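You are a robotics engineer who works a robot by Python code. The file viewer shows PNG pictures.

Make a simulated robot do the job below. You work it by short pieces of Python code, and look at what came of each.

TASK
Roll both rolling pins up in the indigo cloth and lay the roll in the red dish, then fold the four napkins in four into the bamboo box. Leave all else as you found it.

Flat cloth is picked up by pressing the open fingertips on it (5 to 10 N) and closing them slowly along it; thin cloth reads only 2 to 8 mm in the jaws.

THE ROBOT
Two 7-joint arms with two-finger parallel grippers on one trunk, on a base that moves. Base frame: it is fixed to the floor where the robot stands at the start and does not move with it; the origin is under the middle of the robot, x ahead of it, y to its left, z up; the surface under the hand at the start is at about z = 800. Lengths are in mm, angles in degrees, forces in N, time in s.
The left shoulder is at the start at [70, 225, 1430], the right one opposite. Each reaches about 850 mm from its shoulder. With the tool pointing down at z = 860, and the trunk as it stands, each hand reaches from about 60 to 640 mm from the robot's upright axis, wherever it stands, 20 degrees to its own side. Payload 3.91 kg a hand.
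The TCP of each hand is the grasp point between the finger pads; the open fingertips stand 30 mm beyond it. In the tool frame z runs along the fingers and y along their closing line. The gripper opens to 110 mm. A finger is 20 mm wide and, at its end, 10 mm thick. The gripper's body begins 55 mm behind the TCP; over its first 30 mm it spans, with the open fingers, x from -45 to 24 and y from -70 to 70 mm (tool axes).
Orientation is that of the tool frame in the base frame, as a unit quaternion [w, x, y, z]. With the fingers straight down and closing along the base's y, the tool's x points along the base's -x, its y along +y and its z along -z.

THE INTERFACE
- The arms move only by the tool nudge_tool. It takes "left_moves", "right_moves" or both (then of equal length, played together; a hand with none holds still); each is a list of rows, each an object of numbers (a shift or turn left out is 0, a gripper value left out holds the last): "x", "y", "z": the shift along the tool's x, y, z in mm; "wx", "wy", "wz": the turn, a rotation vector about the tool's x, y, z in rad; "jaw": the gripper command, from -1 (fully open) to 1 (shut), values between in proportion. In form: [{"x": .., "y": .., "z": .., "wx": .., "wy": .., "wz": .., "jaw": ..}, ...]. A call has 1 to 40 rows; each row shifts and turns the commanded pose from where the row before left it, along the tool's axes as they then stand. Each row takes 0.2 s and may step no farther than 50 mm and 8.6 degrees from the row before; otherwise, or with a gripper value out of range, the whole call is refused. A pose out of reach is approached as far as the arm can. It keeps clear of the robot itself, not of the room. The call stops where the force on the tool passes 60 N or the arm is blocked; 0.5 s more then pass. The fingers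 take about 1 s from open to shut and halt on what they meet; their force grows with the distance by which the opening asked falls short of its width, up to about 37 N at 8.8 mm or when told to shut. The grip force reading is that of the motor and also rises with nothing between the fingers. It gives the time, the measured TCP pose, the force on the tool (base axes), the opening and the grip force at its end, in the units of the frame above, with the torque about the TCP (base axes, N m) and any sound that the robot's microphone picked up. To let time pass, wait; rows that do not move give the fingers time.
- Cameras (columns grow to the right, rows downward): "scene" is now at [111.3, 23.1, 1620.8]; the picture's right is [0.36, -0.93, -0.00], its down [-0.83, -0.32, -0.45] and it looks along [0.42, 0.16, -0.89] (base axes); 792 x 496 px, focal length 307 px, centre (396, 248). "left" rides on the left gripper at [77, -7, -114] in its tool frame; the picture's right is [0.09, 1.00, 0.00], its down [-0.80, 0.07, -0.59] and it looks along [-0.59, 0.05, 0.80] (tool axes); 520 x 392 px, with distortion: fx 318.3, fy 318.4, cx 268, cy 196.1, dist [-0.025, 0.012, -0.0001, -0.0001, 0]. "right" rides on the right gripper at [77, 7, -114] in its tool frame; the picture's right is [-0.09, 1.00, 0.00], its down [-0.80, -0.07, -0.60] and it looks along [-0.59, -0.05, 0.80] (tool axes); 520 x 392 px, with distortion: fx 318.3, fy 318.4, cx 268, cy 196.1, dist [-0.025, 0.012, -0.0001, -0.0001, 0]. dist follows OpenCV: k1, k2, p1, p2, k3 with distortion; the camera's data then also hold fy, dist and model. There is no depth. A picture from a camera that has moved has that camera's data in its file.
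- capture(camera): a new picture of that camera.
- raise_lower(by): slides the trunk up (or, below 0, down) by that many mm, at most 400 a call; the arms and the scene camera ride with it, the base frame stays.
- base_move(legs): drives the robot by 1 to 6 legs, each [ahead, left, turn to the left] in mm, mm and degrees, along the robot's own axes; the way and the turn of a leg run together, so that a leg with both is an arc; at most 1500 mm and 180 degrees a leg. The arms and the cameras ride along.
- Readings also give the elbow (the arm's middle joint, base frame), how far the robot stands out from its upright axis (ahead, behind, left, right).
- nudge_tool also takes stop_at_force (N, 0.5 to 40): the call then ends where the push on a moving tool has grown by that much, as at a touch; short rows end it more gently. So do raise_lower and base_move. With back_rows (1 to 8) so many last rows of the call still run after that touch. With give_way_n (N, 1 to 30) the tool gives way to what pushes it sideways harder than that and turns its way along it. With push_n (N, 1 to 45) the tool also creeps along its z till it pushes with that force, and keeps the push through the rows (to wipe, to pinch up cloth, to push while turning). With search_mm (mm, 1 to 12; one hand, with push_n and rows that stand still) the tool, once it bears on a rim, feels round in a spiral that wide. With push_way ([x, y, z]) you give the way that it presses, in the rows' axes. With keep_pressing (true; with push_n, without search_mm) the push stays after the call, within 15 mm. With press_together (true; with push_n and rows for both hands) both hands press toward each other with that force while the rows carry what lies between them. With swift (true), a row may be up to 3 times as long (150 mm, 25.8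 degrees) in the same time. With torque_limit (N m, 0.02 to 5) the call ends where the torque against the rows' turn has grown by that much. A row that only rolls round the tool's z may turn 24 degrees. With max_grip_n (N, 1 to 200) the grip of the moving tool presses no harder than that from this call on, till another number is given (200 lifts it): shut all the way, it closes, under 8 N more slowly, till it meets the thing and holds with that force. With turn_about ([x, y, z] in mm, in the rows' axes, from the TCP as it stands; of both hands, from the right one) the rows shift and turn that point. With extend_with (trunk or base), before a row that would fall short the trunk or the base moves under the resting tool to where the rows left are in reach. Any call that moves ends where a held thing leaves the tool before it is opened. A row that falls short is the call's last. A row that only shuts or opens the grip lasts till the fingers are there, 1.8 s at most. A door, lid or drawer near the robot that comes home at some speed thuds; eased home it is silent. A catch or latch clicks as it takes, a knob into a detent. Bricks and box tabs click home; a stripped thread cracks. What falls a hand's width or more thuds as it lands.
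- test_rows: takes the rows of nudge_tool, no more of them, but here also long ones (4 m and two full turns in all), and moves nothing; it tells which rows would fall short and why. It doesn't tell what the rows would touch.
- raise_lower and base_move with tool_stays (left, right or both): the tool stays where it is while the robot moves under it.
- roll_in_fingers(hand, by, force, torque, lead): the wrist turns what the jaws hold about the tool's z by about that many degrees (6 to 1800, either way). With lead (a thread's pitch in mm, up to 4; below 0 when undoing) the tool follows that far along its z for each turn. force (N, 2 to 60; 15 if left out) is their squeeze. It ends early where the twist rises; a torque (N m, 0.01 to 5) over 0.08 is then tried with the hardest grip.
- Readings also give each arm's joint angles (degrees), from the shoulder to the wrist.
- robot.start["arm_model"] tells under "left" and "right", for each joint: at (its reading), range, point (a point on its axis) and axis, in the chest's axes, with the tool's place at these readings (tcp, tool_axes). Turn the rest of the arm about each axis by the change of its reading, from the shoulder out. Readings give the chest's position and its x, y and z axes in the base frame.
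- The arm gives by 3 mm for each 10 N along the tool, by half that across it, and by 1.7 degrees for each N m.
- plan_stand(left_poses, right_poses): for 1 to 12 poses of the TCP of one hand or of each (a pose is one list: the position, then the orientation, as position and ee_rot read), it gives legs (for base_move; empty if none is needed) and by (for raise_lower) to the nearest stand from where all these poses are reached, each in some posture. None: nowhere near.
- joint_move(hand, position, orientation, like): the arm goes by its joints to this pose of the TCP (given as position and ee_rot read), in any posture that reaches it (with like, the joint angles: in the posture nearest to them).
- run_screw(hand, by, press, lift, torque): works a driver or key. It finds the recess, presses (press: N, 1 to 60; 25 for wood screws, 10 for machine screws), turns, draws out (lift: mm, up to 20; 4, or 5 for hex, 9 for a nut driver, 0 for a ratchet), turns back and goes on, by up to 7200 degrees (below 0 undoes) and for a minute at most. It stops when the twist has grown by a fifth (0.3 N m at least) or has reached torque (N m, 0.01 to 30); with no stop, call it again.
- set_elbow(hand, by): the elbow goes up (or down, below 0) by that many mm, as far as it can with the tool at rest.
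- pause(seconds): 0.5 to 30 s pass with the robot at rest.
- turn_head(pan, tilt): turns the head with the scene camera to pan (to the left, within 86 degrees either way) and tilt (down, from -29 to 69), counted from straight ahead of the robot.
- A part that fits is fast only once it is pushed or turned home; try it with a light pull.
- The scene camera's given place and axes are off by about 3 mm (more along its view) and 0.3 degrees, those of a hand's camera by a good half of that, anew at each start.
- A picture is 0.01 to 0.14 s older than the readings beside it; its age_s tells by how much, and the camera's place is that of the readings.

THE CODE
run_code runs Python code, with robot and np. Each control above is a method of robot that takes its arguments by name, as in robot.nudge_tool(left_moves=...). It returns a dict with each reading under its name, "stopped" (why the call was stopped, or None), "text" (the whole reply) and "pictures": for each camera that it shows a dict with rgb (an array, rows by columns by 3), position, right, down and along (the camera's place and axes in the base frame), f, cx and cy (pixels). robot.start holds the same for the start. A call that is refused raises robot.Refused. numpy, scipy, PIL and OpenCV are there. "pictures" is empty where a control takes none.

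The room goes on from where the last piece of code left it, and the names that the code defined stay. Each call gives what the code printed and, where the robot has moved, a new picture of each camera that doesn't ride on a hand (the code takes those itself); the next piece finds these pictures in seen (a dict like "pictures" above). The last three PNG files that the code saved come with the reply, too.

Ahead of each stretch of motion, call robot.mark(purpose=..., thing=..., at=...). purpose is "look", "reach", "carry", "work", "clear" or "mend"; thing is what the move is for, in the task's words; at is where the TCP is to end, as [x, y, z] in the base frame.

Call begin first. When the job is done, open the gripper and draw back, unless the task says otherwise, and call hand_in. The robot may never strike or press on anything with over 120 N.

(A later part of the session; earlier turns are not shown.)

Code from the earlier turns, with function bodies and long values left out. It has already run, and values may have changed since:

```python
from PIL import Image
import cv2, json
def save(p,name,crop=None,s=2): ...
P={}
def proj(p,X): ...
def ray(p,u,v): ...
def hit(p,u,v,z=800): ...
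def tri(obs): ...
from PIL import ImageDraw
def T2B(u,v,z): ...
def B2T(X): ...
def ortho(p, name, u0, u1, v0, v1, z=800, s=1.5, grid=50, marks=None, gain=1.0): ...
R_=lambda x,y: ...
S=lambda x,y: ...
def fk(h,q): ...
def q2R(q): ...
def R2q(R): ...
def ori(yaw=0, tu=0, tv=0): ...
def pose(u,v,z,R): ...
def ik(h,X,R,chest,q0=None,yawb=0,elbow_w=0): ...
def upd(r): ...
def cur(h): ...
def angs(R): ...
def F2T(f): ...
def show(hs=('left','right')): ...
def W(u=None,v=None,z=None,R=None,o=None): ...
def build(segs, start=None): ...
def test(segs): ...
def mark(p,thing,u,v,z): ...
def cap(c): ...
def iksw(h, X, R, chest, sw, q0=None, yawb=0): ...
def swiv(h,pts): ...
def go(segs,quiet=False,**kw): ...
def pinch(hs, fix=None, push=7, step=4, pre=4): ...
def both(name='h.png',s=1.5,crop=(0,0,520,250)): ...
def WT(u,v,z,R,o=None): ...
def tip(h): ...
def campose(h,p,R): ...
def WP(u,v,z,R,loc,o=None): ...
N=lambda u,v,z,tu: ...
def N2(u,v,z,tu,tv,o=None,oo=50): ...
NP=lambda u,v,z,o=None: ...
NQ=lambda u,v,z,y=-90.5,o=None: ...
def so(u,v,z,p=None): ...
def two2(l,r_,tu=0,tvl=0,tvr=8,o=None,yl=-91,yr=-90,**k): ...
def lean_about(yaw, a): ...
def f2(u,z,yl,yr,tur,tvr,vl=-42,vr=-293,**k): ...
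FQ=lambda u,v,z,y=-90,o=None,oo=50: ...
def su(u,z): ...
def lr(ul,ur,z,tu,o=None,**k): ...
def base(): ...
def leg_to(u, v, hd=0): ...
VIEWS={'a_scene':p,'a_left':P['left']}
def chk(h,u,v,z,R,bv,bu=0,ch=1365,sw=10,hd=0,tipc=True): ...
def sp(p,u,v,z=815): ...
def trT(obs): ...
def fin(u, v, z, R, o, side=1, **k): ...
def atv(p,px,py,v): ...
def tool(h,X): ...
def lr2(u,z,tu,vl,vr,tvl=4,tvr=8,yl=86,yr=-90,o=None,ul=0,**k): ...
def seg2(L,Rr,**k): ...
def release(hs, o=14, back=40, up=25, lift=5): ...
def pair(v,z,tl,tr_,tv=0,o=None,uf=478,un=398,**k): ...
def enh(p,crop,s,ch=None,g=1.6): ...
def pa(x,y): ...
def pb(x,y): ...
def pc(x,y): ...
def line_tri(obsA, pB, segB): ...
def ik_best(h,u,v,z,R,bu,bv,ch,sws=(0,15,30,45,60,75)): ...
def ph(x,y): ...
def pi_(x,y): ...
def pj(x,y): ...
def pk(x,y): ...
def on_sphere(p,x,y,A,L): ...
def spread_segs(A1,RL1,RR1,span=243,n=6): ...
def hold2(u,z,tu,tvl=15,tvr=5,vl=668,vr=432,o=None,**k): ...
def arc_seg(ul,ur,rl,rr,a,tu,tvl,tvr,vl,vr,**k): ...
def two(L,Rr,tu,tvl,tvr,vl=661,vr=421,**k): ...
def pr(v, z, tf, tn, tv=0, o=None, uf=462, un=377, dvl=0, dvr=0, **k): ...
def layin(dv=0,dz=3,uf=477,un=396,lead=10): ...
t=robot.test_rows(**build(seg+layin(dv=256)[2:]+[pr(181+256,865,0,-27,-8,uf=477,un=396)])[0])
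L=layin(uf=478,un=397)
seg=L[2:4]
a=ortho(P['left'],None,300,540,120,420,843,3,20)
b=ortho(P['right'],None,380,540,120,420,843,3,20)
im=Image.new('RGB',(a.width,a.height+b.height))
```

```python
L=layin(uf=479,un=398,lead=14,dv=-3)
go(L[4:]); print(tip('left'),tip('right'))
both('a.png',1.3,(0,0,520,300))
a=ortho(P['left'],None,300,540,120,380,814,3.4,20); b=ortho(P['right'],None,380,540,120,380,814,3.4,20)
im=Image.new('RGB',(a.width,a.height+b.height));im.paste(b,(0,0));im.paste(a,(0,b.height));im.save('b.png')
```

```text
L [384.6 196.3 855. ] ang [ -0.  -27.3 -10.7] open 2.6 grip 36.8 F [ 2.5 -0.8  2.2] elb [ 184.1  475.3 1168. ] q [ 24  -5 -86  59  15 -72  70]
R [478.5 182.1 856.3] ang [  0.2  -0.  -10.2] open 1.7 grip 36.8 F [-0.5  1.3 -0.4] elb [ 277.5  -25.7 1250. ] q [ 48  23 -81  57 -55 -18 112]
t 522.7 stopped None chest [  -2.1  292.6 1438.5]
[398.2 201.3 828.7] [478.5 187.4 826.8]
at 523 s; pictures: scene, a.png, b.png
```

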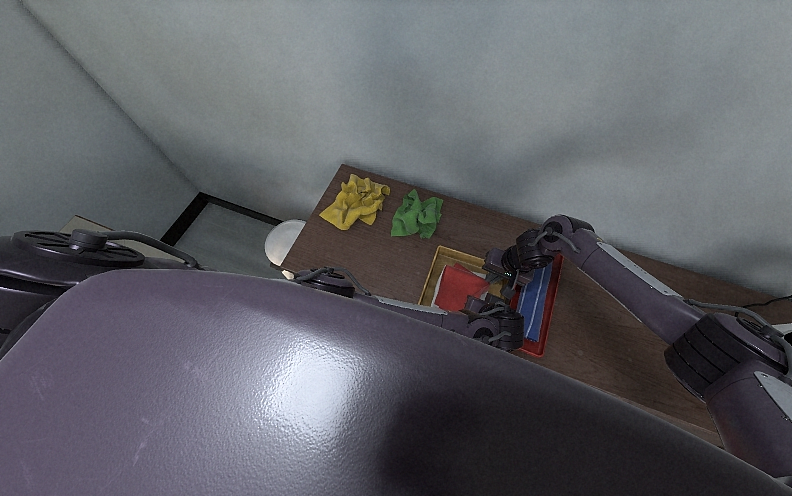

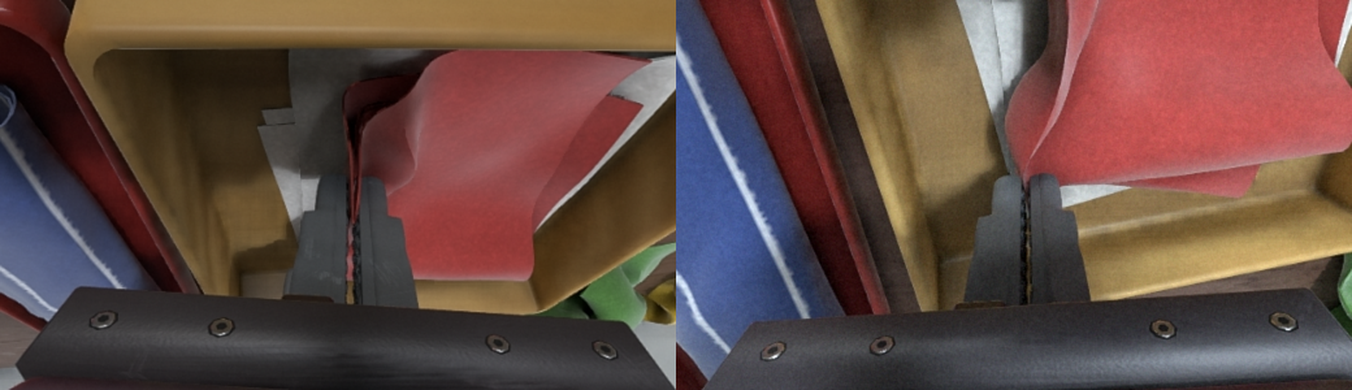

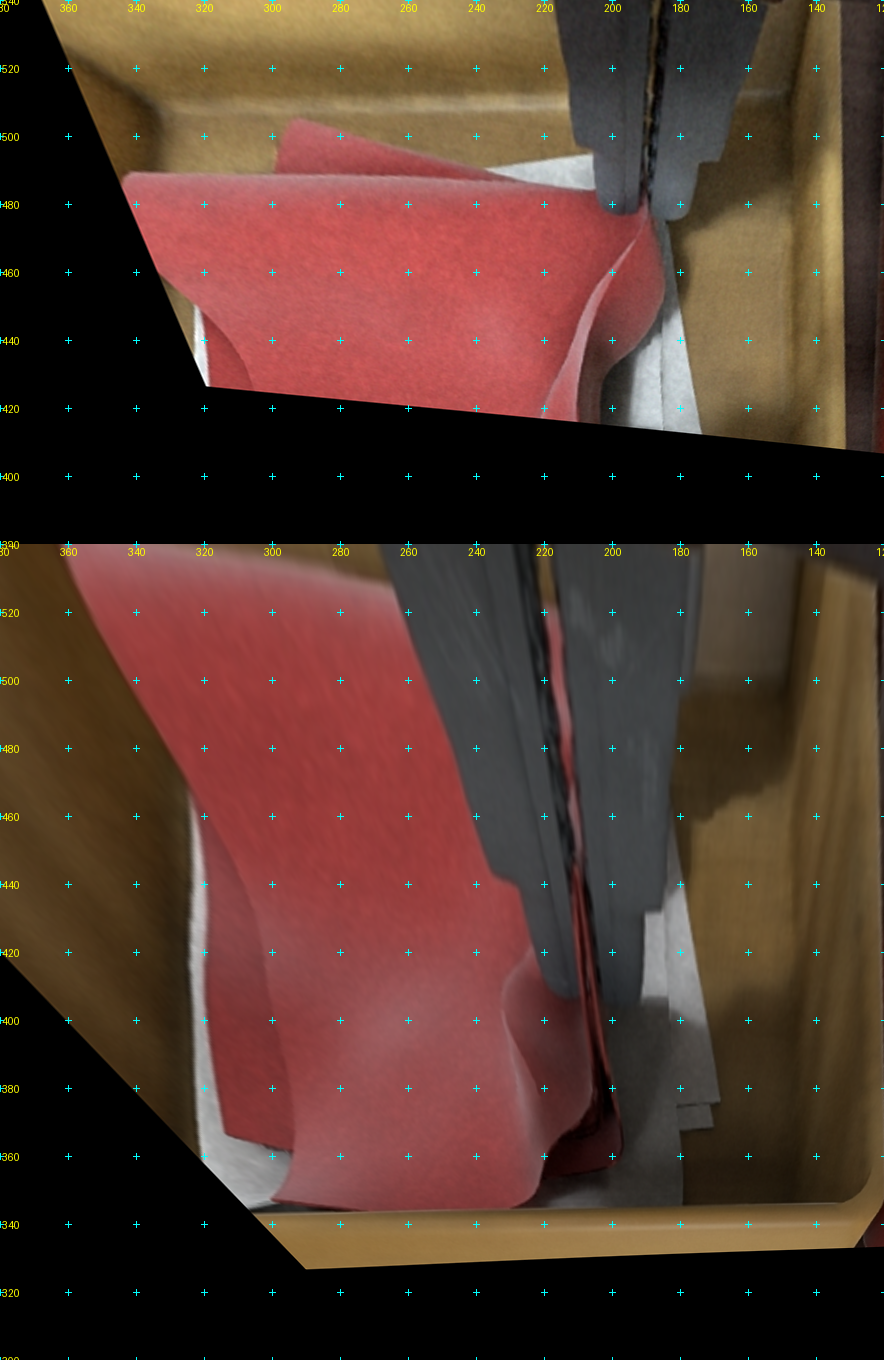

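```python
mark('clear','red napkin',430,180,925)
k=dict(uf=479,un=398)
end=[pr(202,827,0,-27,-10,18,n=3,dvr=-14,**k),pr(188,840,0,-27,-10,18,n=2,dvr=-8,**k),pr(177,866,0,-27,-8,18,n=2,dvr=-4,**k),
     dict(right=WT(479,178,900,ori(0,-3,-4),30),left=WT(398,205,900,ori(0,-25,-2),30),n=2)]
t=robot.test_rows(**build(end)[0]); print(t['text'][:400])
if 'short' not in t['text']:
    go(end)
    both('a.png',1.3,(0,0,520,300))
    a=ortho(P['left'],None,320,540,120,380,814,3.4,20); b=ortho(P['right'],None,380,540,120,380,814,3.4,20)
    im=Image.new('RGB',(a.width,a.height+b.height));im.paste(b,(0,0));im.paste(a,(0,b.height));im.save('b.png')
```

```text
every row is in reach
L [385.1 204.6 926.9] ang [  0.1 -24.8  -2.6] open 29.7 grip 0.1 F [ 1.8 -1.1 -0.7] elb [ 180.1  530.7 1162. ] q [ 22   6 -78  82   9 -78  68]
R [478.2 178.4 929.6] ang [-0.2 -3.2 -3.9] open 29.7 grip 0.0 F [ 0.6 -0.8 -0.1] elb [ 285.   -54.3 1277. ] q [ 53  28 -80  74 -66 -27 126]
t 526.3 stopped None chest [  -1.9  293.4 1438.3]
at 526 s; pictures: scene, a.png, b.png
```

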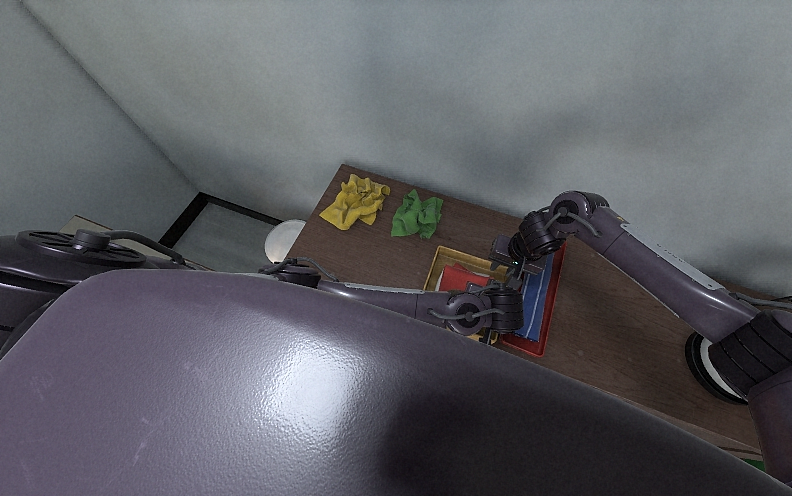

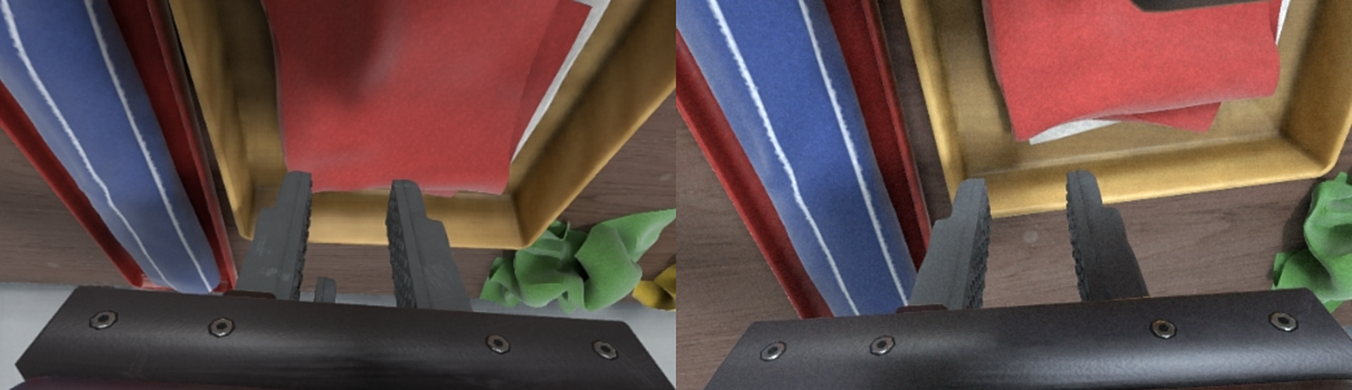

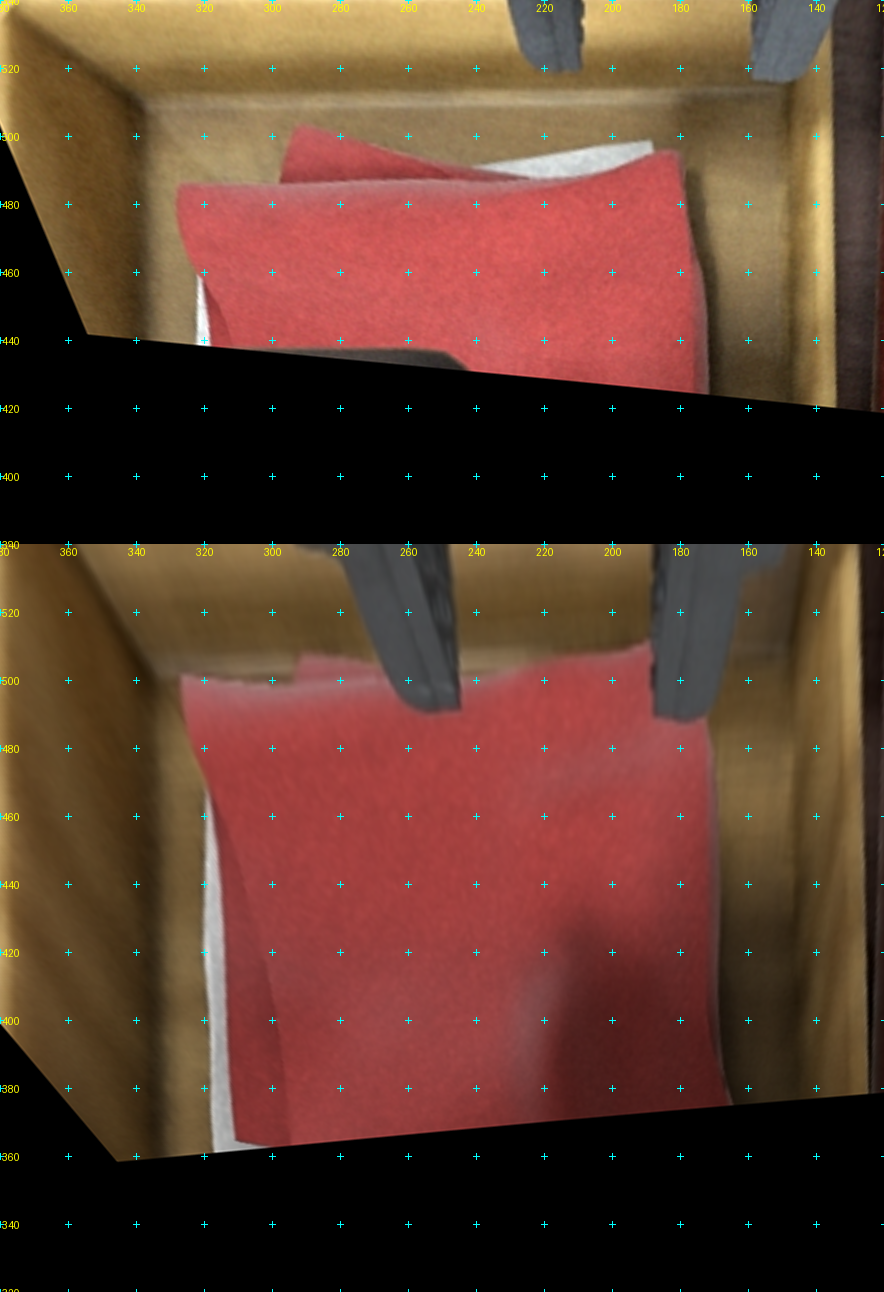

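```python
print([(k,np.round(B2T(v['position'])).tolist()) for k,v in VIEWS.items()])
enh(VIEWS['rh_left'],(60,0,340,240),1).size
a=enh(VIEWS['m_left'],(100,90,230,200),9,g=1.3); a.save('a.png')
p=cap('scene'); ortho(p,'b.png',470,740,350,770,808,3.2,50,gain=1.5)
```

```text
[('a_scene', [110.0, 278.0, 1556.0]), ('a_left', [319.0, 512.0, 1038.0]), ('b_scene', [109.0, 279.0, 1556.0]), ('b_left', [319.0, 512.0, 1038.0]), ('c_scene', [110.0, 479.0, 1556.0]), ('c_left', [320.0, 711.0, 1038.0]), ('c_right', [383.0, 298.0, 1020.0]), ('d_left', [290.0, 634.0, 1011.0]), ('d_right', [343.0, 475.0, 1014.0]), ('e_left', [166.0, 455.0, 954.0]), ('e_scene', [109.0, 477.0, 1556.0]), ('f_left', [155.0, 407.0, 935.0]), ('g_left', [319.0, 610.0, 1020.0]), ('g_right', [276.0, 482.0, 1005.0]), ('g_scene', [70.0, 572.0, 1630.0]), ('h_left', [455.0, 774.0, 986.0]), ('i_left', [339.0, 745.0, 1176.0]), ('i_right', [383.0, 338.0, 924.0]), ('i_scene', [71.0, 575.0, 1630.0]), ('j_right', [341.0, 463.0, 880.0]), ('k_right', [341.0, 462.0, 880.0]), ('k_scene', [71.0, 575.0, 1630.0]), ('k_left', [367.0, 704.0, 1179.0]), ('m_right', [345.0, 432.0, 984.0]), ('m_left', [367.0, 704.0, 1179.0]), ('rh_left', [246.0, 779.0, 1159.0]), ('rh_right', [230.0, 391.0, 1195.0])]
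at 526 s; pictures: a.png, b.png
```

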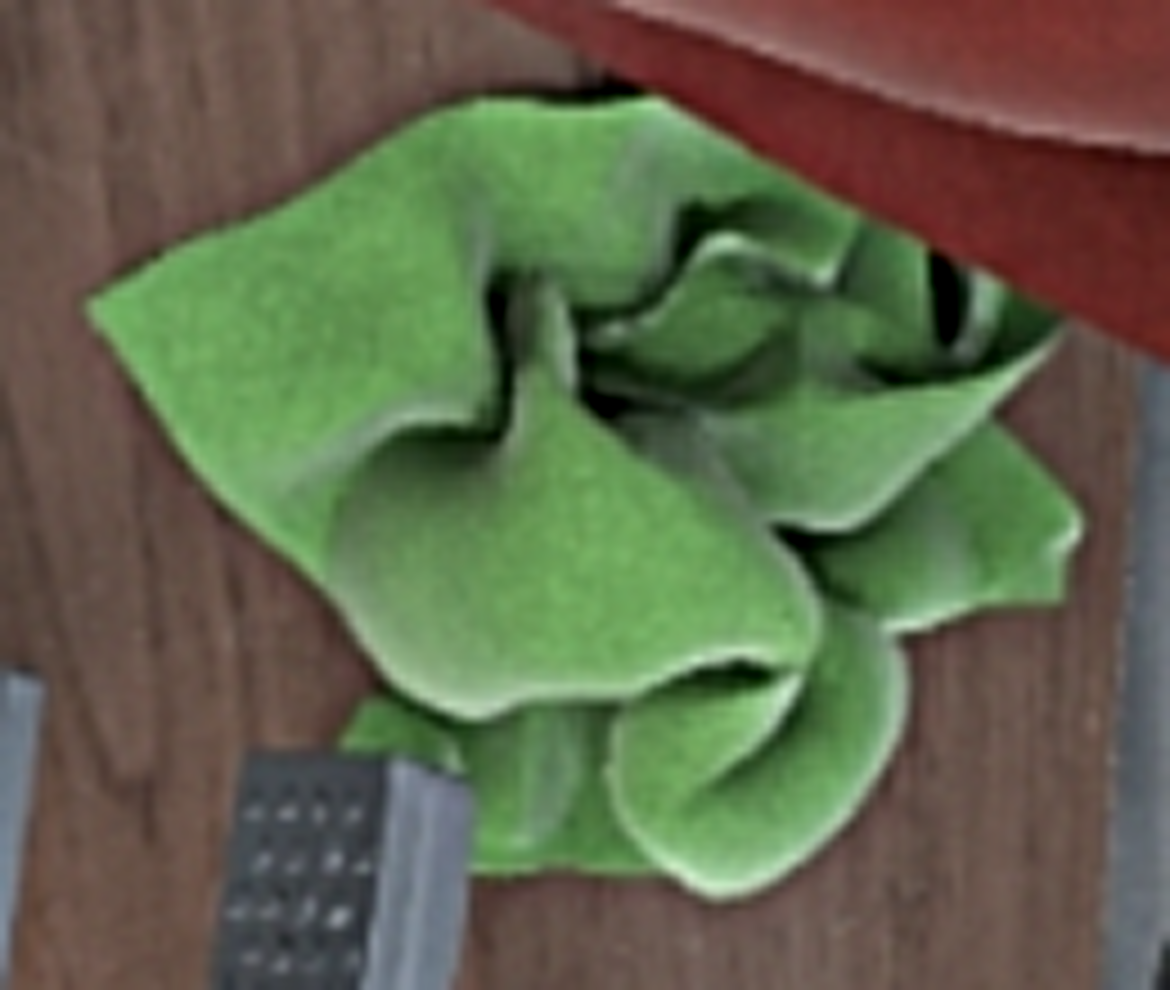

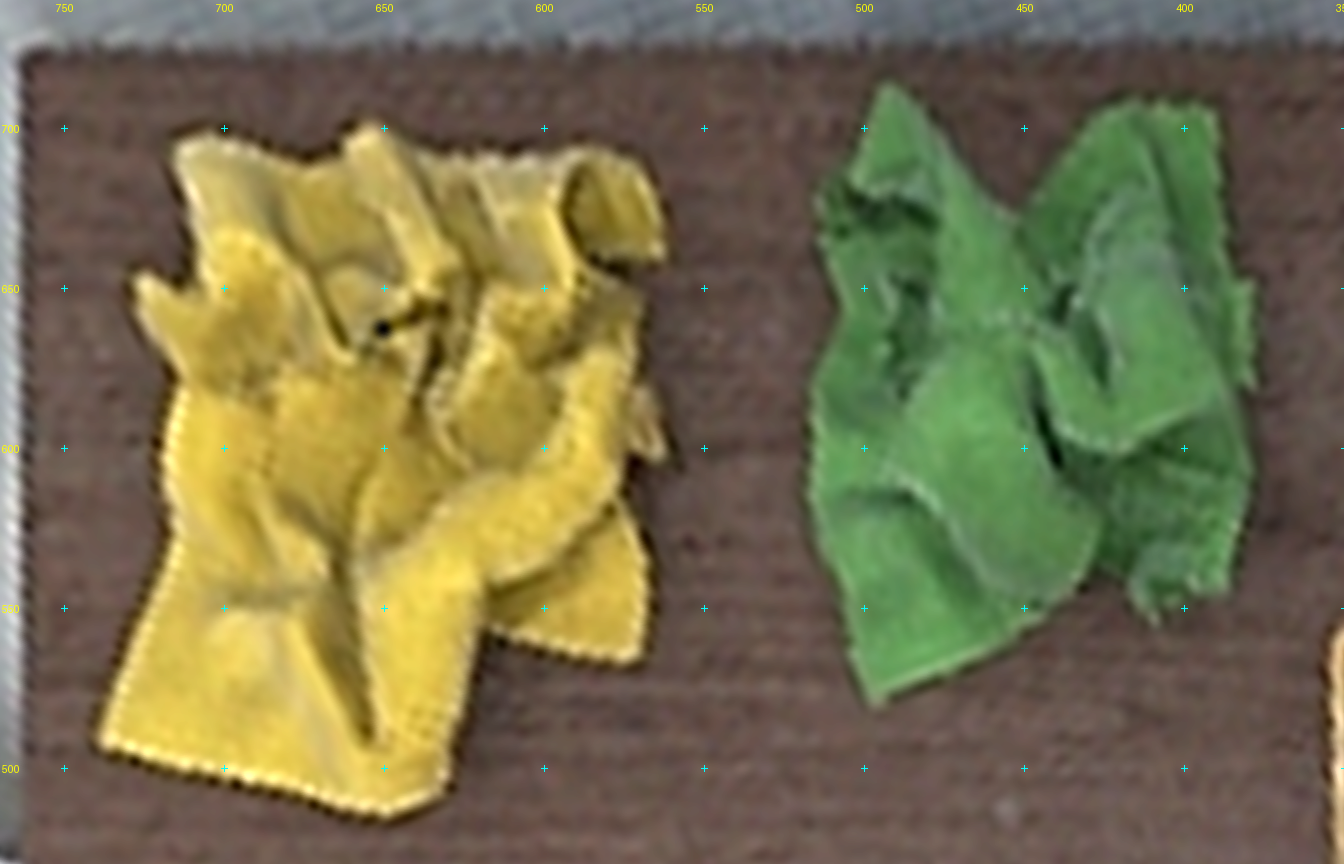

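```python
def look(p,u,v,z,r,size=650,g=1.4):
    c=proj(p,T2B(u,v,z)); d=np.linalg.norm(T2B(u,v,z)-p['position']); rr=r*p['f']/d
    if not np.isfinite(c).all(): return None
    H,Wd=p['rgb'].shape[:2]
    if c[0]<-rr*.5 or c[1]<-rr*.5 or c[0]>Wd+rr*.5 or c[1]>H+rr*.5: return None
    # virtual upright camera aimed at the point
    X=T2B(u,v,z); a=(X-p['position'])/d; rt=np.cross(a,[0,0,1.]); rt/=np.linalg.norm(rt); dn=np.cross(a,rt)
    xs=np.linspace(-r,r,size); xx,yy=np.meshgrid(xs,xs)
    q=np.nan_to_num(proj(p,X+xx[...,None]*rt+yy[...,None]*dn),nan=-10).astype(np.float32)
    im=cv2.remap(p['rgb'],q[...,0],q[...,1],cv2.INTER_CUBIC).astype(np.float32)
    s=size/(2*rr); im=im+0.8*(im-cv2.GaussianBlur(im,(0,0),max(1,s*2)))
    LOOK[id(p)]=(p,X,rt,dn,r,size)
    return Image.fromarray(np.clip(im*g,0,255).astype(np.uint8))
LOOK={}
def lpx(p,x,y):
    _,X,rt,dn,r,size=LOOK[id(p)]; q=proj(p,X+(x/(size-1)*2-1)*r*rt+(y/(size-1)*2-1)*r*dn); return (p,q[0],q[1])
def sheet(names,u,v,z,r,name,size=450,cols=3,g=1.4):
    ims=[(n,look(VIEWS[n],u,v,z,r,size,g)) for n in names]; ims=[(n,i) for n,i in ims if i is not None]
    rows=(len(ims)+cols-1)//cols; S=Image.new('RGB',(cols*size,rows*size))
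    for k,(n,i) in enumerate(ims):
        ImageDraw.Draw(i).text((4,4),n,fill=(255,0,255)); S.paste(i,((k%cols)*size,(k//cols)*size))
    S.save(name)
sheet(['c_left','c_right','d_left','d_right','g_left','g_right','i_right','j_right','rh_left'],570,620,820,100,'a.png')
sheet(['a_left','c_right','d_left','d_right','g_left','g_right','i_left','m_left','rh_right'],580,435,820,95,'b.png')
```

```text
at 526 s; pictures: a.png, b.png
```

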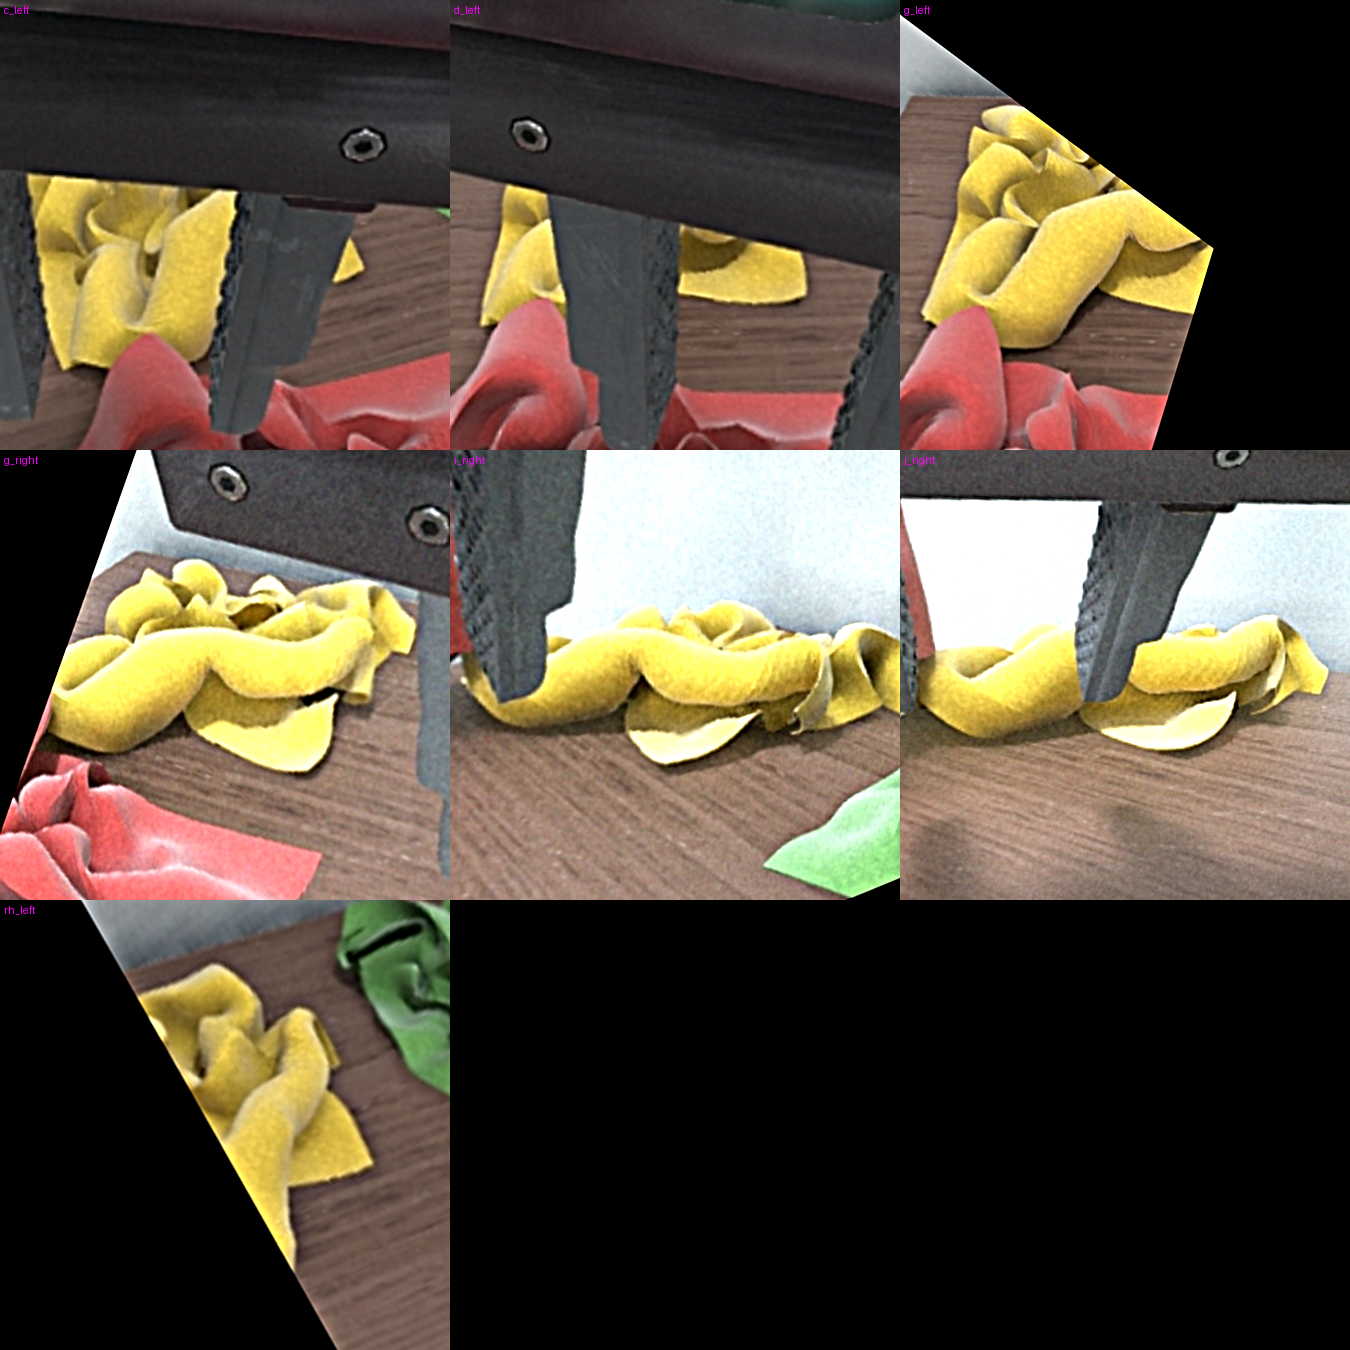

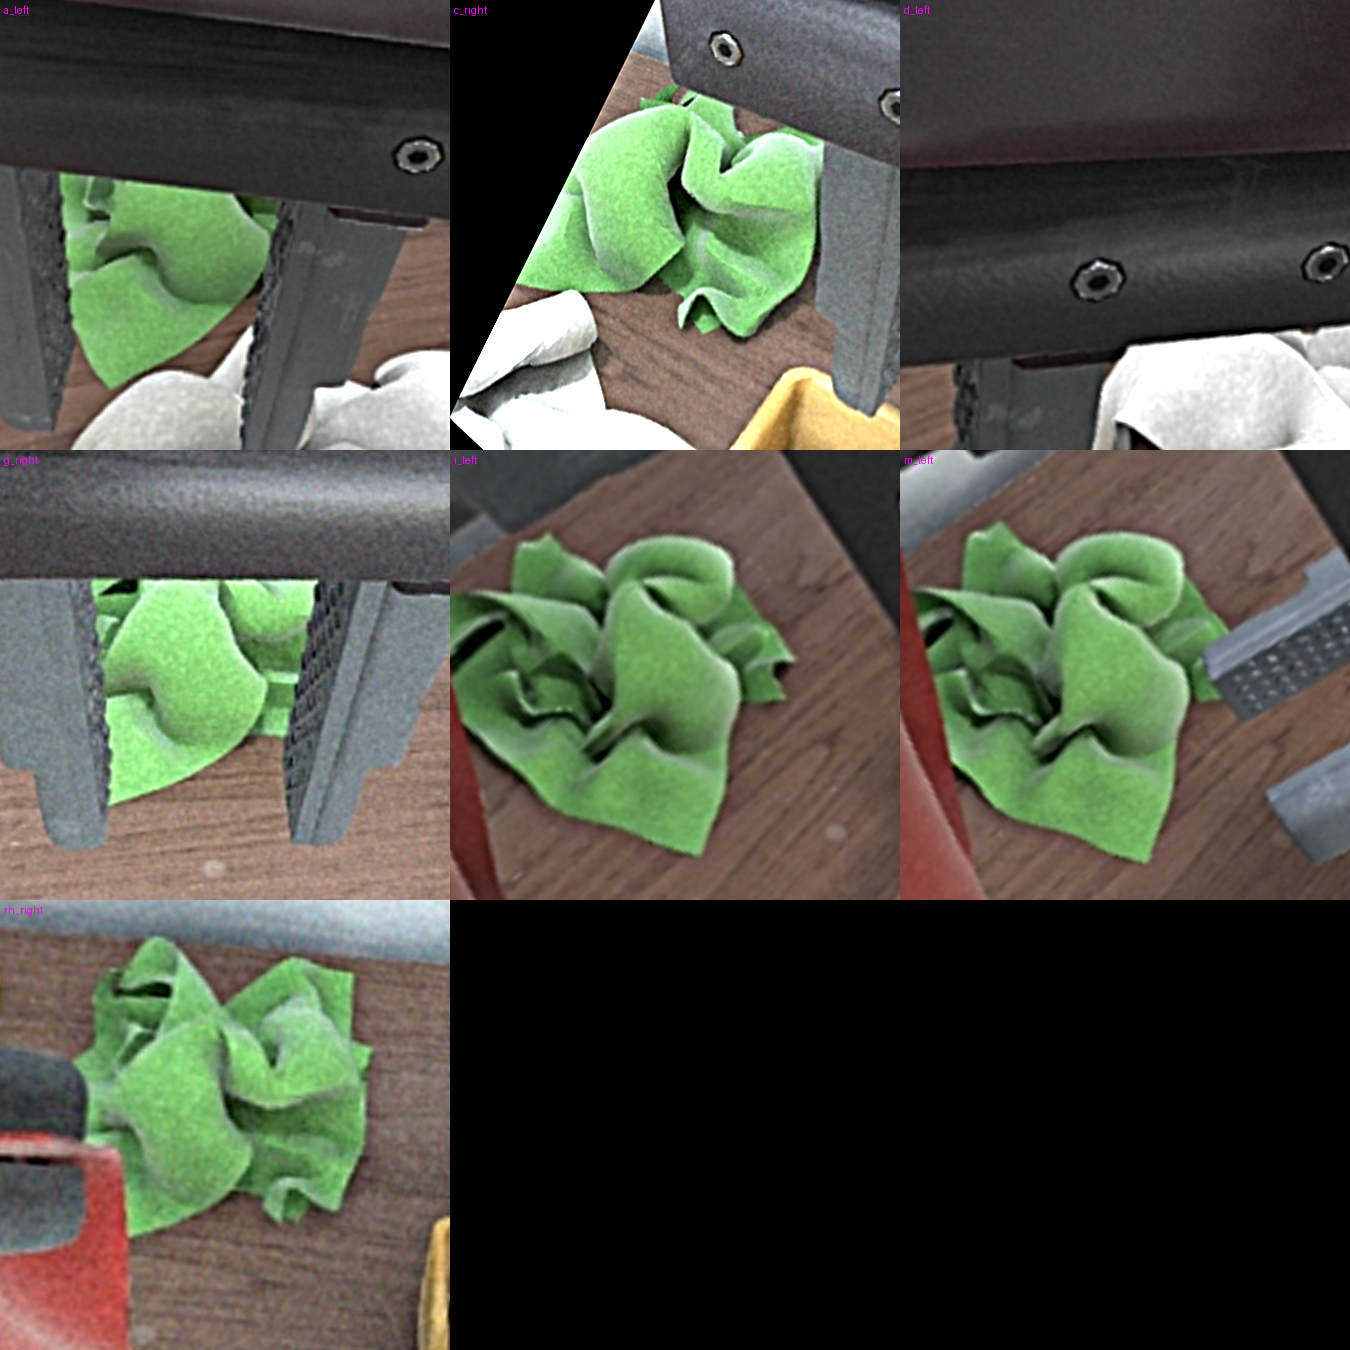

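```python
for ch in (1439,1380,1340):
    print(ch)
    ik_best('right',540,578,801,ori(110,2,0),-7,555,ch,sws=(0,30,60))
    ik_best('right',540,578,801,ori(110,0,-8),-7,555,ch,sws=(0,30,60))
    ik_best('left',515,720,801,ori(-125,2,-2),-7,555,ch,sws=(0,30,60))
    ik_best('right',300,520,792,ori(90,-48,0),-7,555,ch,sws=(0,30,60))
    ik_best('left',300,705,792,ori(-90,-48,0),-7,555,ch,sws=(0,30,60))
def lk(n,u,v,z,r): return look(VIEWS[n],u,v,z,r,450)
for n in ['g_right','i_right','j_right','rh_left']: lk(n,570,620,820,100)
V_=VIEWS
print('Y2 tip',trT([lpx(V_['g_right'],316,769-450),lpx(V_['i_right'],665-450,765-450),lpx(V_['rh_left'],373,1164-900)]))
print('Y2 far',trT([lpx(V_['g_right'],335,697-450),lpx(V_['i_right'],760-450,712-450),lpx(V_['j_right'],1237-900,693-450)]))
```

```text
1439
r (540, 23, 801) [110.   2.  -0.] []
r (540, 23, 801) [110.  -0.  -8.] []
l (515, 165, 801) [-125.    2.   -2.] ['sw0:[  24   -3   -9   44    3  -70 -119]', 'sw30:[ 30   5 -22  38 -33 -64 -78]', 'sw60:[ 40   8 -41  29 -48 -50 -56]']
r (300, -35, 792) [ 90. -48.  -0.] ['sw0:[ -5  14 -80  69  59 -27 -51]', 'sw30:[  13   15 -110   68   63  -48  -31]', 'sw60:[  31   10 -137   70   55  -67   -4]']
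l (300, 150, 792) [-90. -48.  -0.] ['sw0:[-24  23 -48  83  40 -11 -62]', 'sw30:[ -4  32 -82  80  54 -26 -41]', 'sw60:[  20   31 -119   78   63  -45  -21]']
1380
r (540, 23, 801) [110.   2.  -0.] ['sw0:[ 40 -18 -19  23  -1 -69 -83]', 'sw30:[ 45 -16 -26  17 -20 -65 -62]', 'sw60:[ 49 -17 -28  12 -25 -61 -57]']
r (540, 23, 801) [110.  -0.  -8.] ['sw0:[ 33 -14 -15  36 -12 -69 -78]', 'sw30:[ 41 -10 -27  27 -36 -59 -50]', 'sw60:[ 48 -10 -37  18 -45 -49 -38]']
l (515, 165, 801) [-125.    2.   -2.] ['sw0:[  19   -3  -10   61    7  -82 -122]', 'sw30:[ 29   8 -19  50 -54 -72 -60]', 'sw60:[ 41  14 -44  44 -67 -51 -36]']
r (300, -35, 792) [ 90. -48.  -0.] ['sw0:[ -7  19 -79  85  64 -31 -63]', 'sw30:[  15   19 -110   83   74  -51  -46]', 'sw60:[  35   12 -138   83   74  -72  -24]']
l (300, 150, 792) [-90. -48.  -0.] ['sw0:[-30  27 -45  98  41 -17 -68]', 'sw30:[ -6  39 -81  96  58 -30 -50]', 'sw60:[  23   37 -120   93   71  -48  -33]']
1340
r (540, 23, 801) [110.   2.  -0.] ['sw0:[ 34 -16 -21  40  -2 -80 -82]', 'sw30:[ 44 -12 -28  29 -40 -71 -43]', 'sw60:[ 51 -13 -37  19 -50 -61 -31]']
r (540, 23, 801) [110.  -0.  -8.] ['sw0:[ 30 -13 -15  48 -18 -77 -72]', 'sw30:[ 41  -7 -27  36 -50 -64 -37]', 'sw60:[ 50  -6 -45  28 -60 -47 -19]']
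l (515, 165, 801) [-125.    2.   -2.] ['sw0:[  18   -2  -11   69   15  -89 -129]', 'sw30:[ 31   8 -17  54 -71 -75 -45]', 'sw60:[ 43  16 -44  50 -77 -52 -25]']
r (300, -35, 792) [ 90. -48.  -0.] ['sw0:[ -8  21 -80  95  69 -34 -70]', 'sw30:[  16   21 -110   91   82  -53  -57]']
l (300, 150, 792) [-90. -48.  -0.] ['sw0:[-34  29 -44 107  43 -20 -72]', 'sw30:[ -7  43 -80 105  62 -33 -56]', 'sw60:[  26   40 -122  102   77  -49  -42]']
Y2 tip (array([531.1, 564.5, 807.5]), [array([ 1.1, -3.7]), array([-2.5,  1.2]), array([0.7, 1. ])])
Y2 far (array([578.7, 570.3, 816.2]), [array([-0.7,  0.1]), array([-0.4,  0.7]), array([ 1. , -0.7])])
at 526 s; pictures: none, as the robot has not moved
```

```python
bv=base()[1]; dv=555-bv
seg=[dict(left=WT(435,330,945,ori(-55,-14,3),32),right=WT(482,215,945,ori(50,-5,-5),32),s=40),
     dict(left=WT(480,722-dv,975,ori(-122,-6,2),32),right=WT(492,566-dv,975,ori(108,-8,-9),32),s=40)]
t=robot.test_rows(**build(seg)[0]); print(len(build(seg)[0]['left_moves']),t['text'][:600])
if 'short' not in t['text']:
    mark('reach','yellow napkin, near corners',525,650,835)
    go(seg)
    VIEWS['box2_scene']=cap('scene'); ortho(P['scene'],'a.png',290,560,100,400,815,3.5,50,gain=1.5)
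    r=upd(robot.base_move(legs=[leg_to(-7,555,0)])); print(r['stopped'],base())
    r=upd(robot.raise_lower(by=-92)); show(); print(tip('left'),tip('right'))
    for c in ('left','right','scene'): VIEWS['y1_'+c]=cap(c)
    both('b.png',1.3,(0,0,520,300))
```

```text
16 every row is in reach
L [ 477.   463.  1003.3] ang [-122.    -5.8    2.2] open 32.7 grip 0.1 F [ 0.7 -1.1  1.3] elb [ 113.9  485.9 1144. ] q [  6  -7   6  95 -44 -97 -84]
R [ 488.6  299.7 1004.2] ang [108.1  -7.9  -9.2] open 32.7 grip 0.0 F [ 1.7 -0.9 -0.4] elb [ 342.3    4.2 1346. ] q [ 72  17 -98  80 -61 -17  41]
t 531.5 stopped None chest [  -1.3  295.1 1438.3]
None (np.float64(-8.512986127835532), np.float64(556.5638409627303), np.float64(0.1999999999999975))
L [477.8 722.9 911.8] ang [-122.3   -5.9    2.3] open 32.7 grip 0.2 F [ 1.4 -0.9  0.6] elb [ 115.6  747.2 1052. ] q [  6  -7   6  95 -45 -97 -84]
R [488.2 558.9 913.2] ang [107.8  -7.9  -9.2] open 32.7 grip 0.0 F [-0.5 -0.8 -0.6] elb [ 341.7  263.7 1255. ] q [ 72  17 -98  80 -61 -17  41]
t 535.8 stopped None chest [  -1.9  556.8 1346.1]
[480.9 721.7 882. ] [492.3 563.6 883.9]
at 536 s; pictures: scene, a.png, b.png
```

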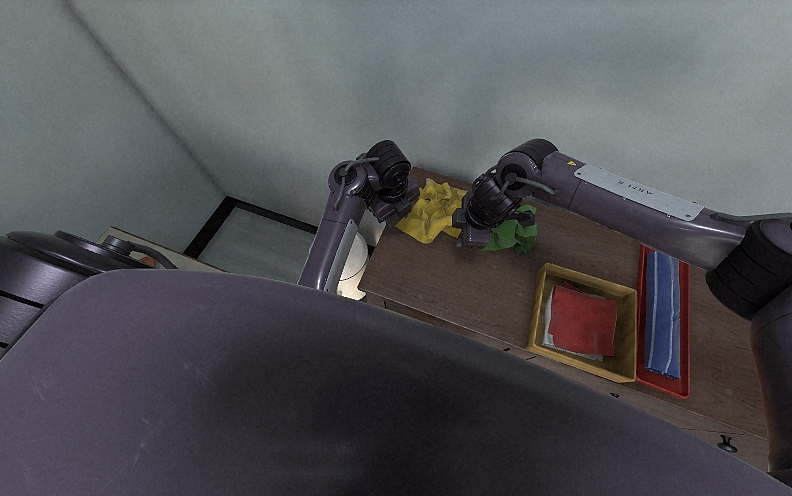

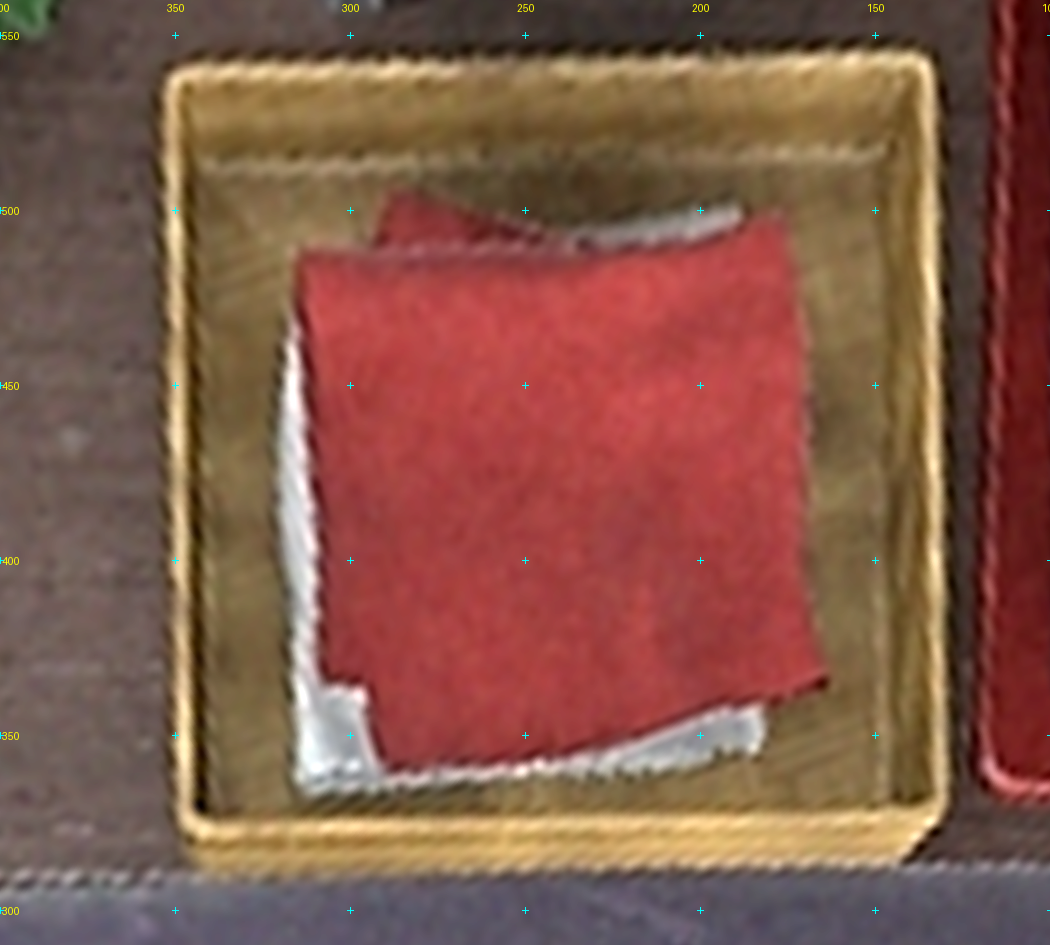

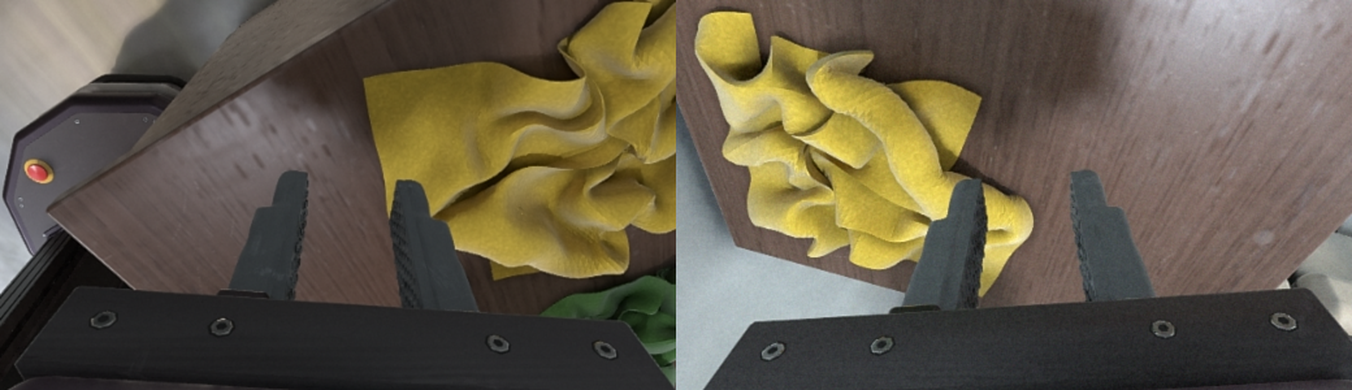

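```python
a=ortho(P['left'],None,470,620,600,770,802,5,20,gain=1.5); a.save('a.png')
b=ortho(P['right'],None,470,620,520,690,805,5,20,gain=1.4); b.save('b.png')
print('Y1',B2T(hit(P['left'],363/1.3,78/1.3,802)),'Y2',trT([(P['right'],(981-676)/1.3,97/1.3),(P['left'],493/1.3,279/1.3),lpx(V_['i_right'],665-450,765-450)]))
print(np.round(B2T(P['left']['position'])),np.round(B2T(P['right']['position'])))
```

```text
Y1 [507.6 736.3 802. ] Y2 (array([530.3, 567.3, 805.1]), [array([-0.9, -0.6]), array([-0.3,  0.1]), array([0.5, 0.2])])
[ 502.  796. 1026.] [ 491.  466. 1015.]
at 536 s; pictures: a.png, b.png
```

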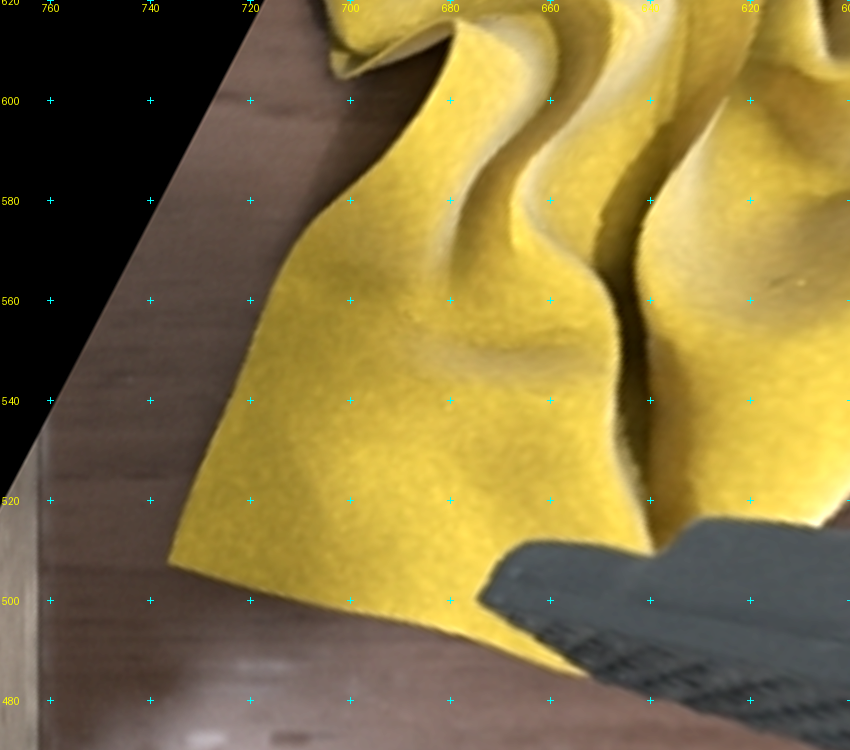

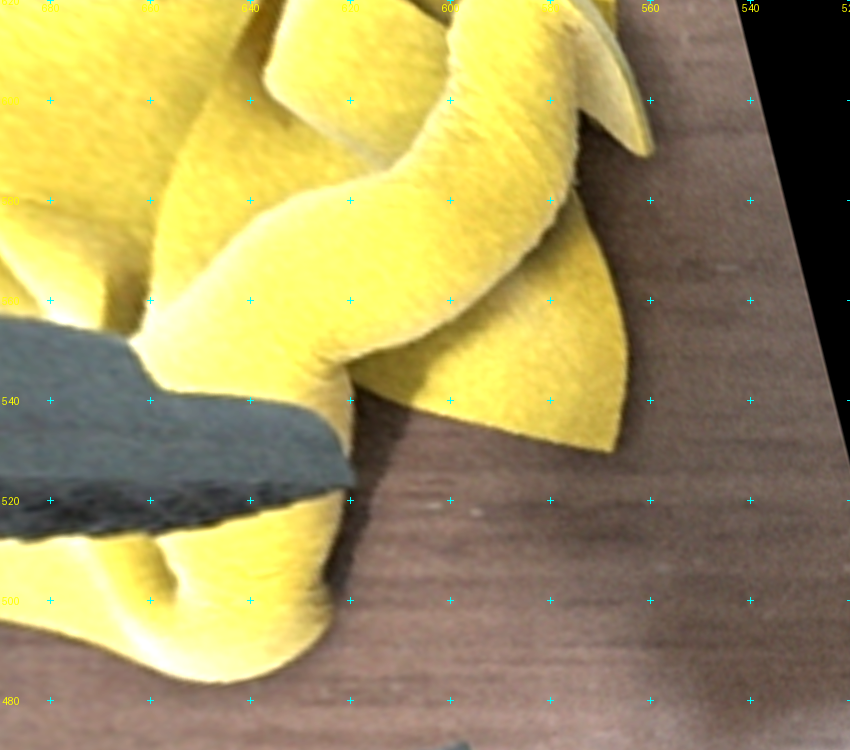

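```python
def dirv(a): return np.array([np.cos(np.radians(a)),np.sin(np.radians(a))])
Y1=np.array([507.6,736.3]);Y2=np.array([530.3,567.3])
pl=Y1+30*dirv(-35)+6*dirv(-125); prr=Y2+24*dirv(20)+4*dirv(110)
RLp=ori(-125,*(2.5*dirv(-35))); RRp=ori(110,*(2.5*dirv(20)+2*dirv(-70)))
print(pl,prr)
q0=prr-16*dirv(20)
seg=[dict(left=fin(pl[0]-8,pl[1],840,RLp,32,1),right=fin(q0[0]-4,q0[1]-2,840,RRp,32,-1),s=25),
     dict(left=fin(*pl,815,RLp,32,1),right=fin(*q0,812,RRp,32,-1),s=14),
     dict(left=fin(*pl,808,RLp,32,1),right=fin(*prr,809,RRp,32,-1),s=8)]
t=robot.test_rows(**build(seg+[dict(left=fin(*pl,798,RLp,32,1),right=fin(*prr,798,RRp,32,-1))])[0]); print(len(build(seg)[0]['left_moves']),t['text'][:700])
if 'short' not in t['text']:
    go(seg)
    both('a.png',1.3,(0,0,520,300))
    b=ortho(P['right'],None,490,620,530,660,803,6,20,gain=1.4); b.save('b.png')
```

```text
[528.7 714.2] [551.5 579.3]
9 every row is in reach
L [516.3 722.  838.8] ang [-125.     2.1   -1.4] open 32.7 grip 0.1 F [1.3 1.  0.1] elb [ 180.5  784.1 1070. ] q [ 19   1  -4  68 -39 -89 -82]
R [538.6 573.6 838.3] ang [109.9   3.1  -1.1] open 32.7 grip 0.0 F [ 0.3 -0.6 -1.6] elb [ 280.   393.5 1148. ] q [ 44 -10 -29  31 -50 -70 -34]
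t 540.6 stopped None chest [  -1.   557.7 1346.3]
at 541 s; pictures: scene, a.png, b.png
```

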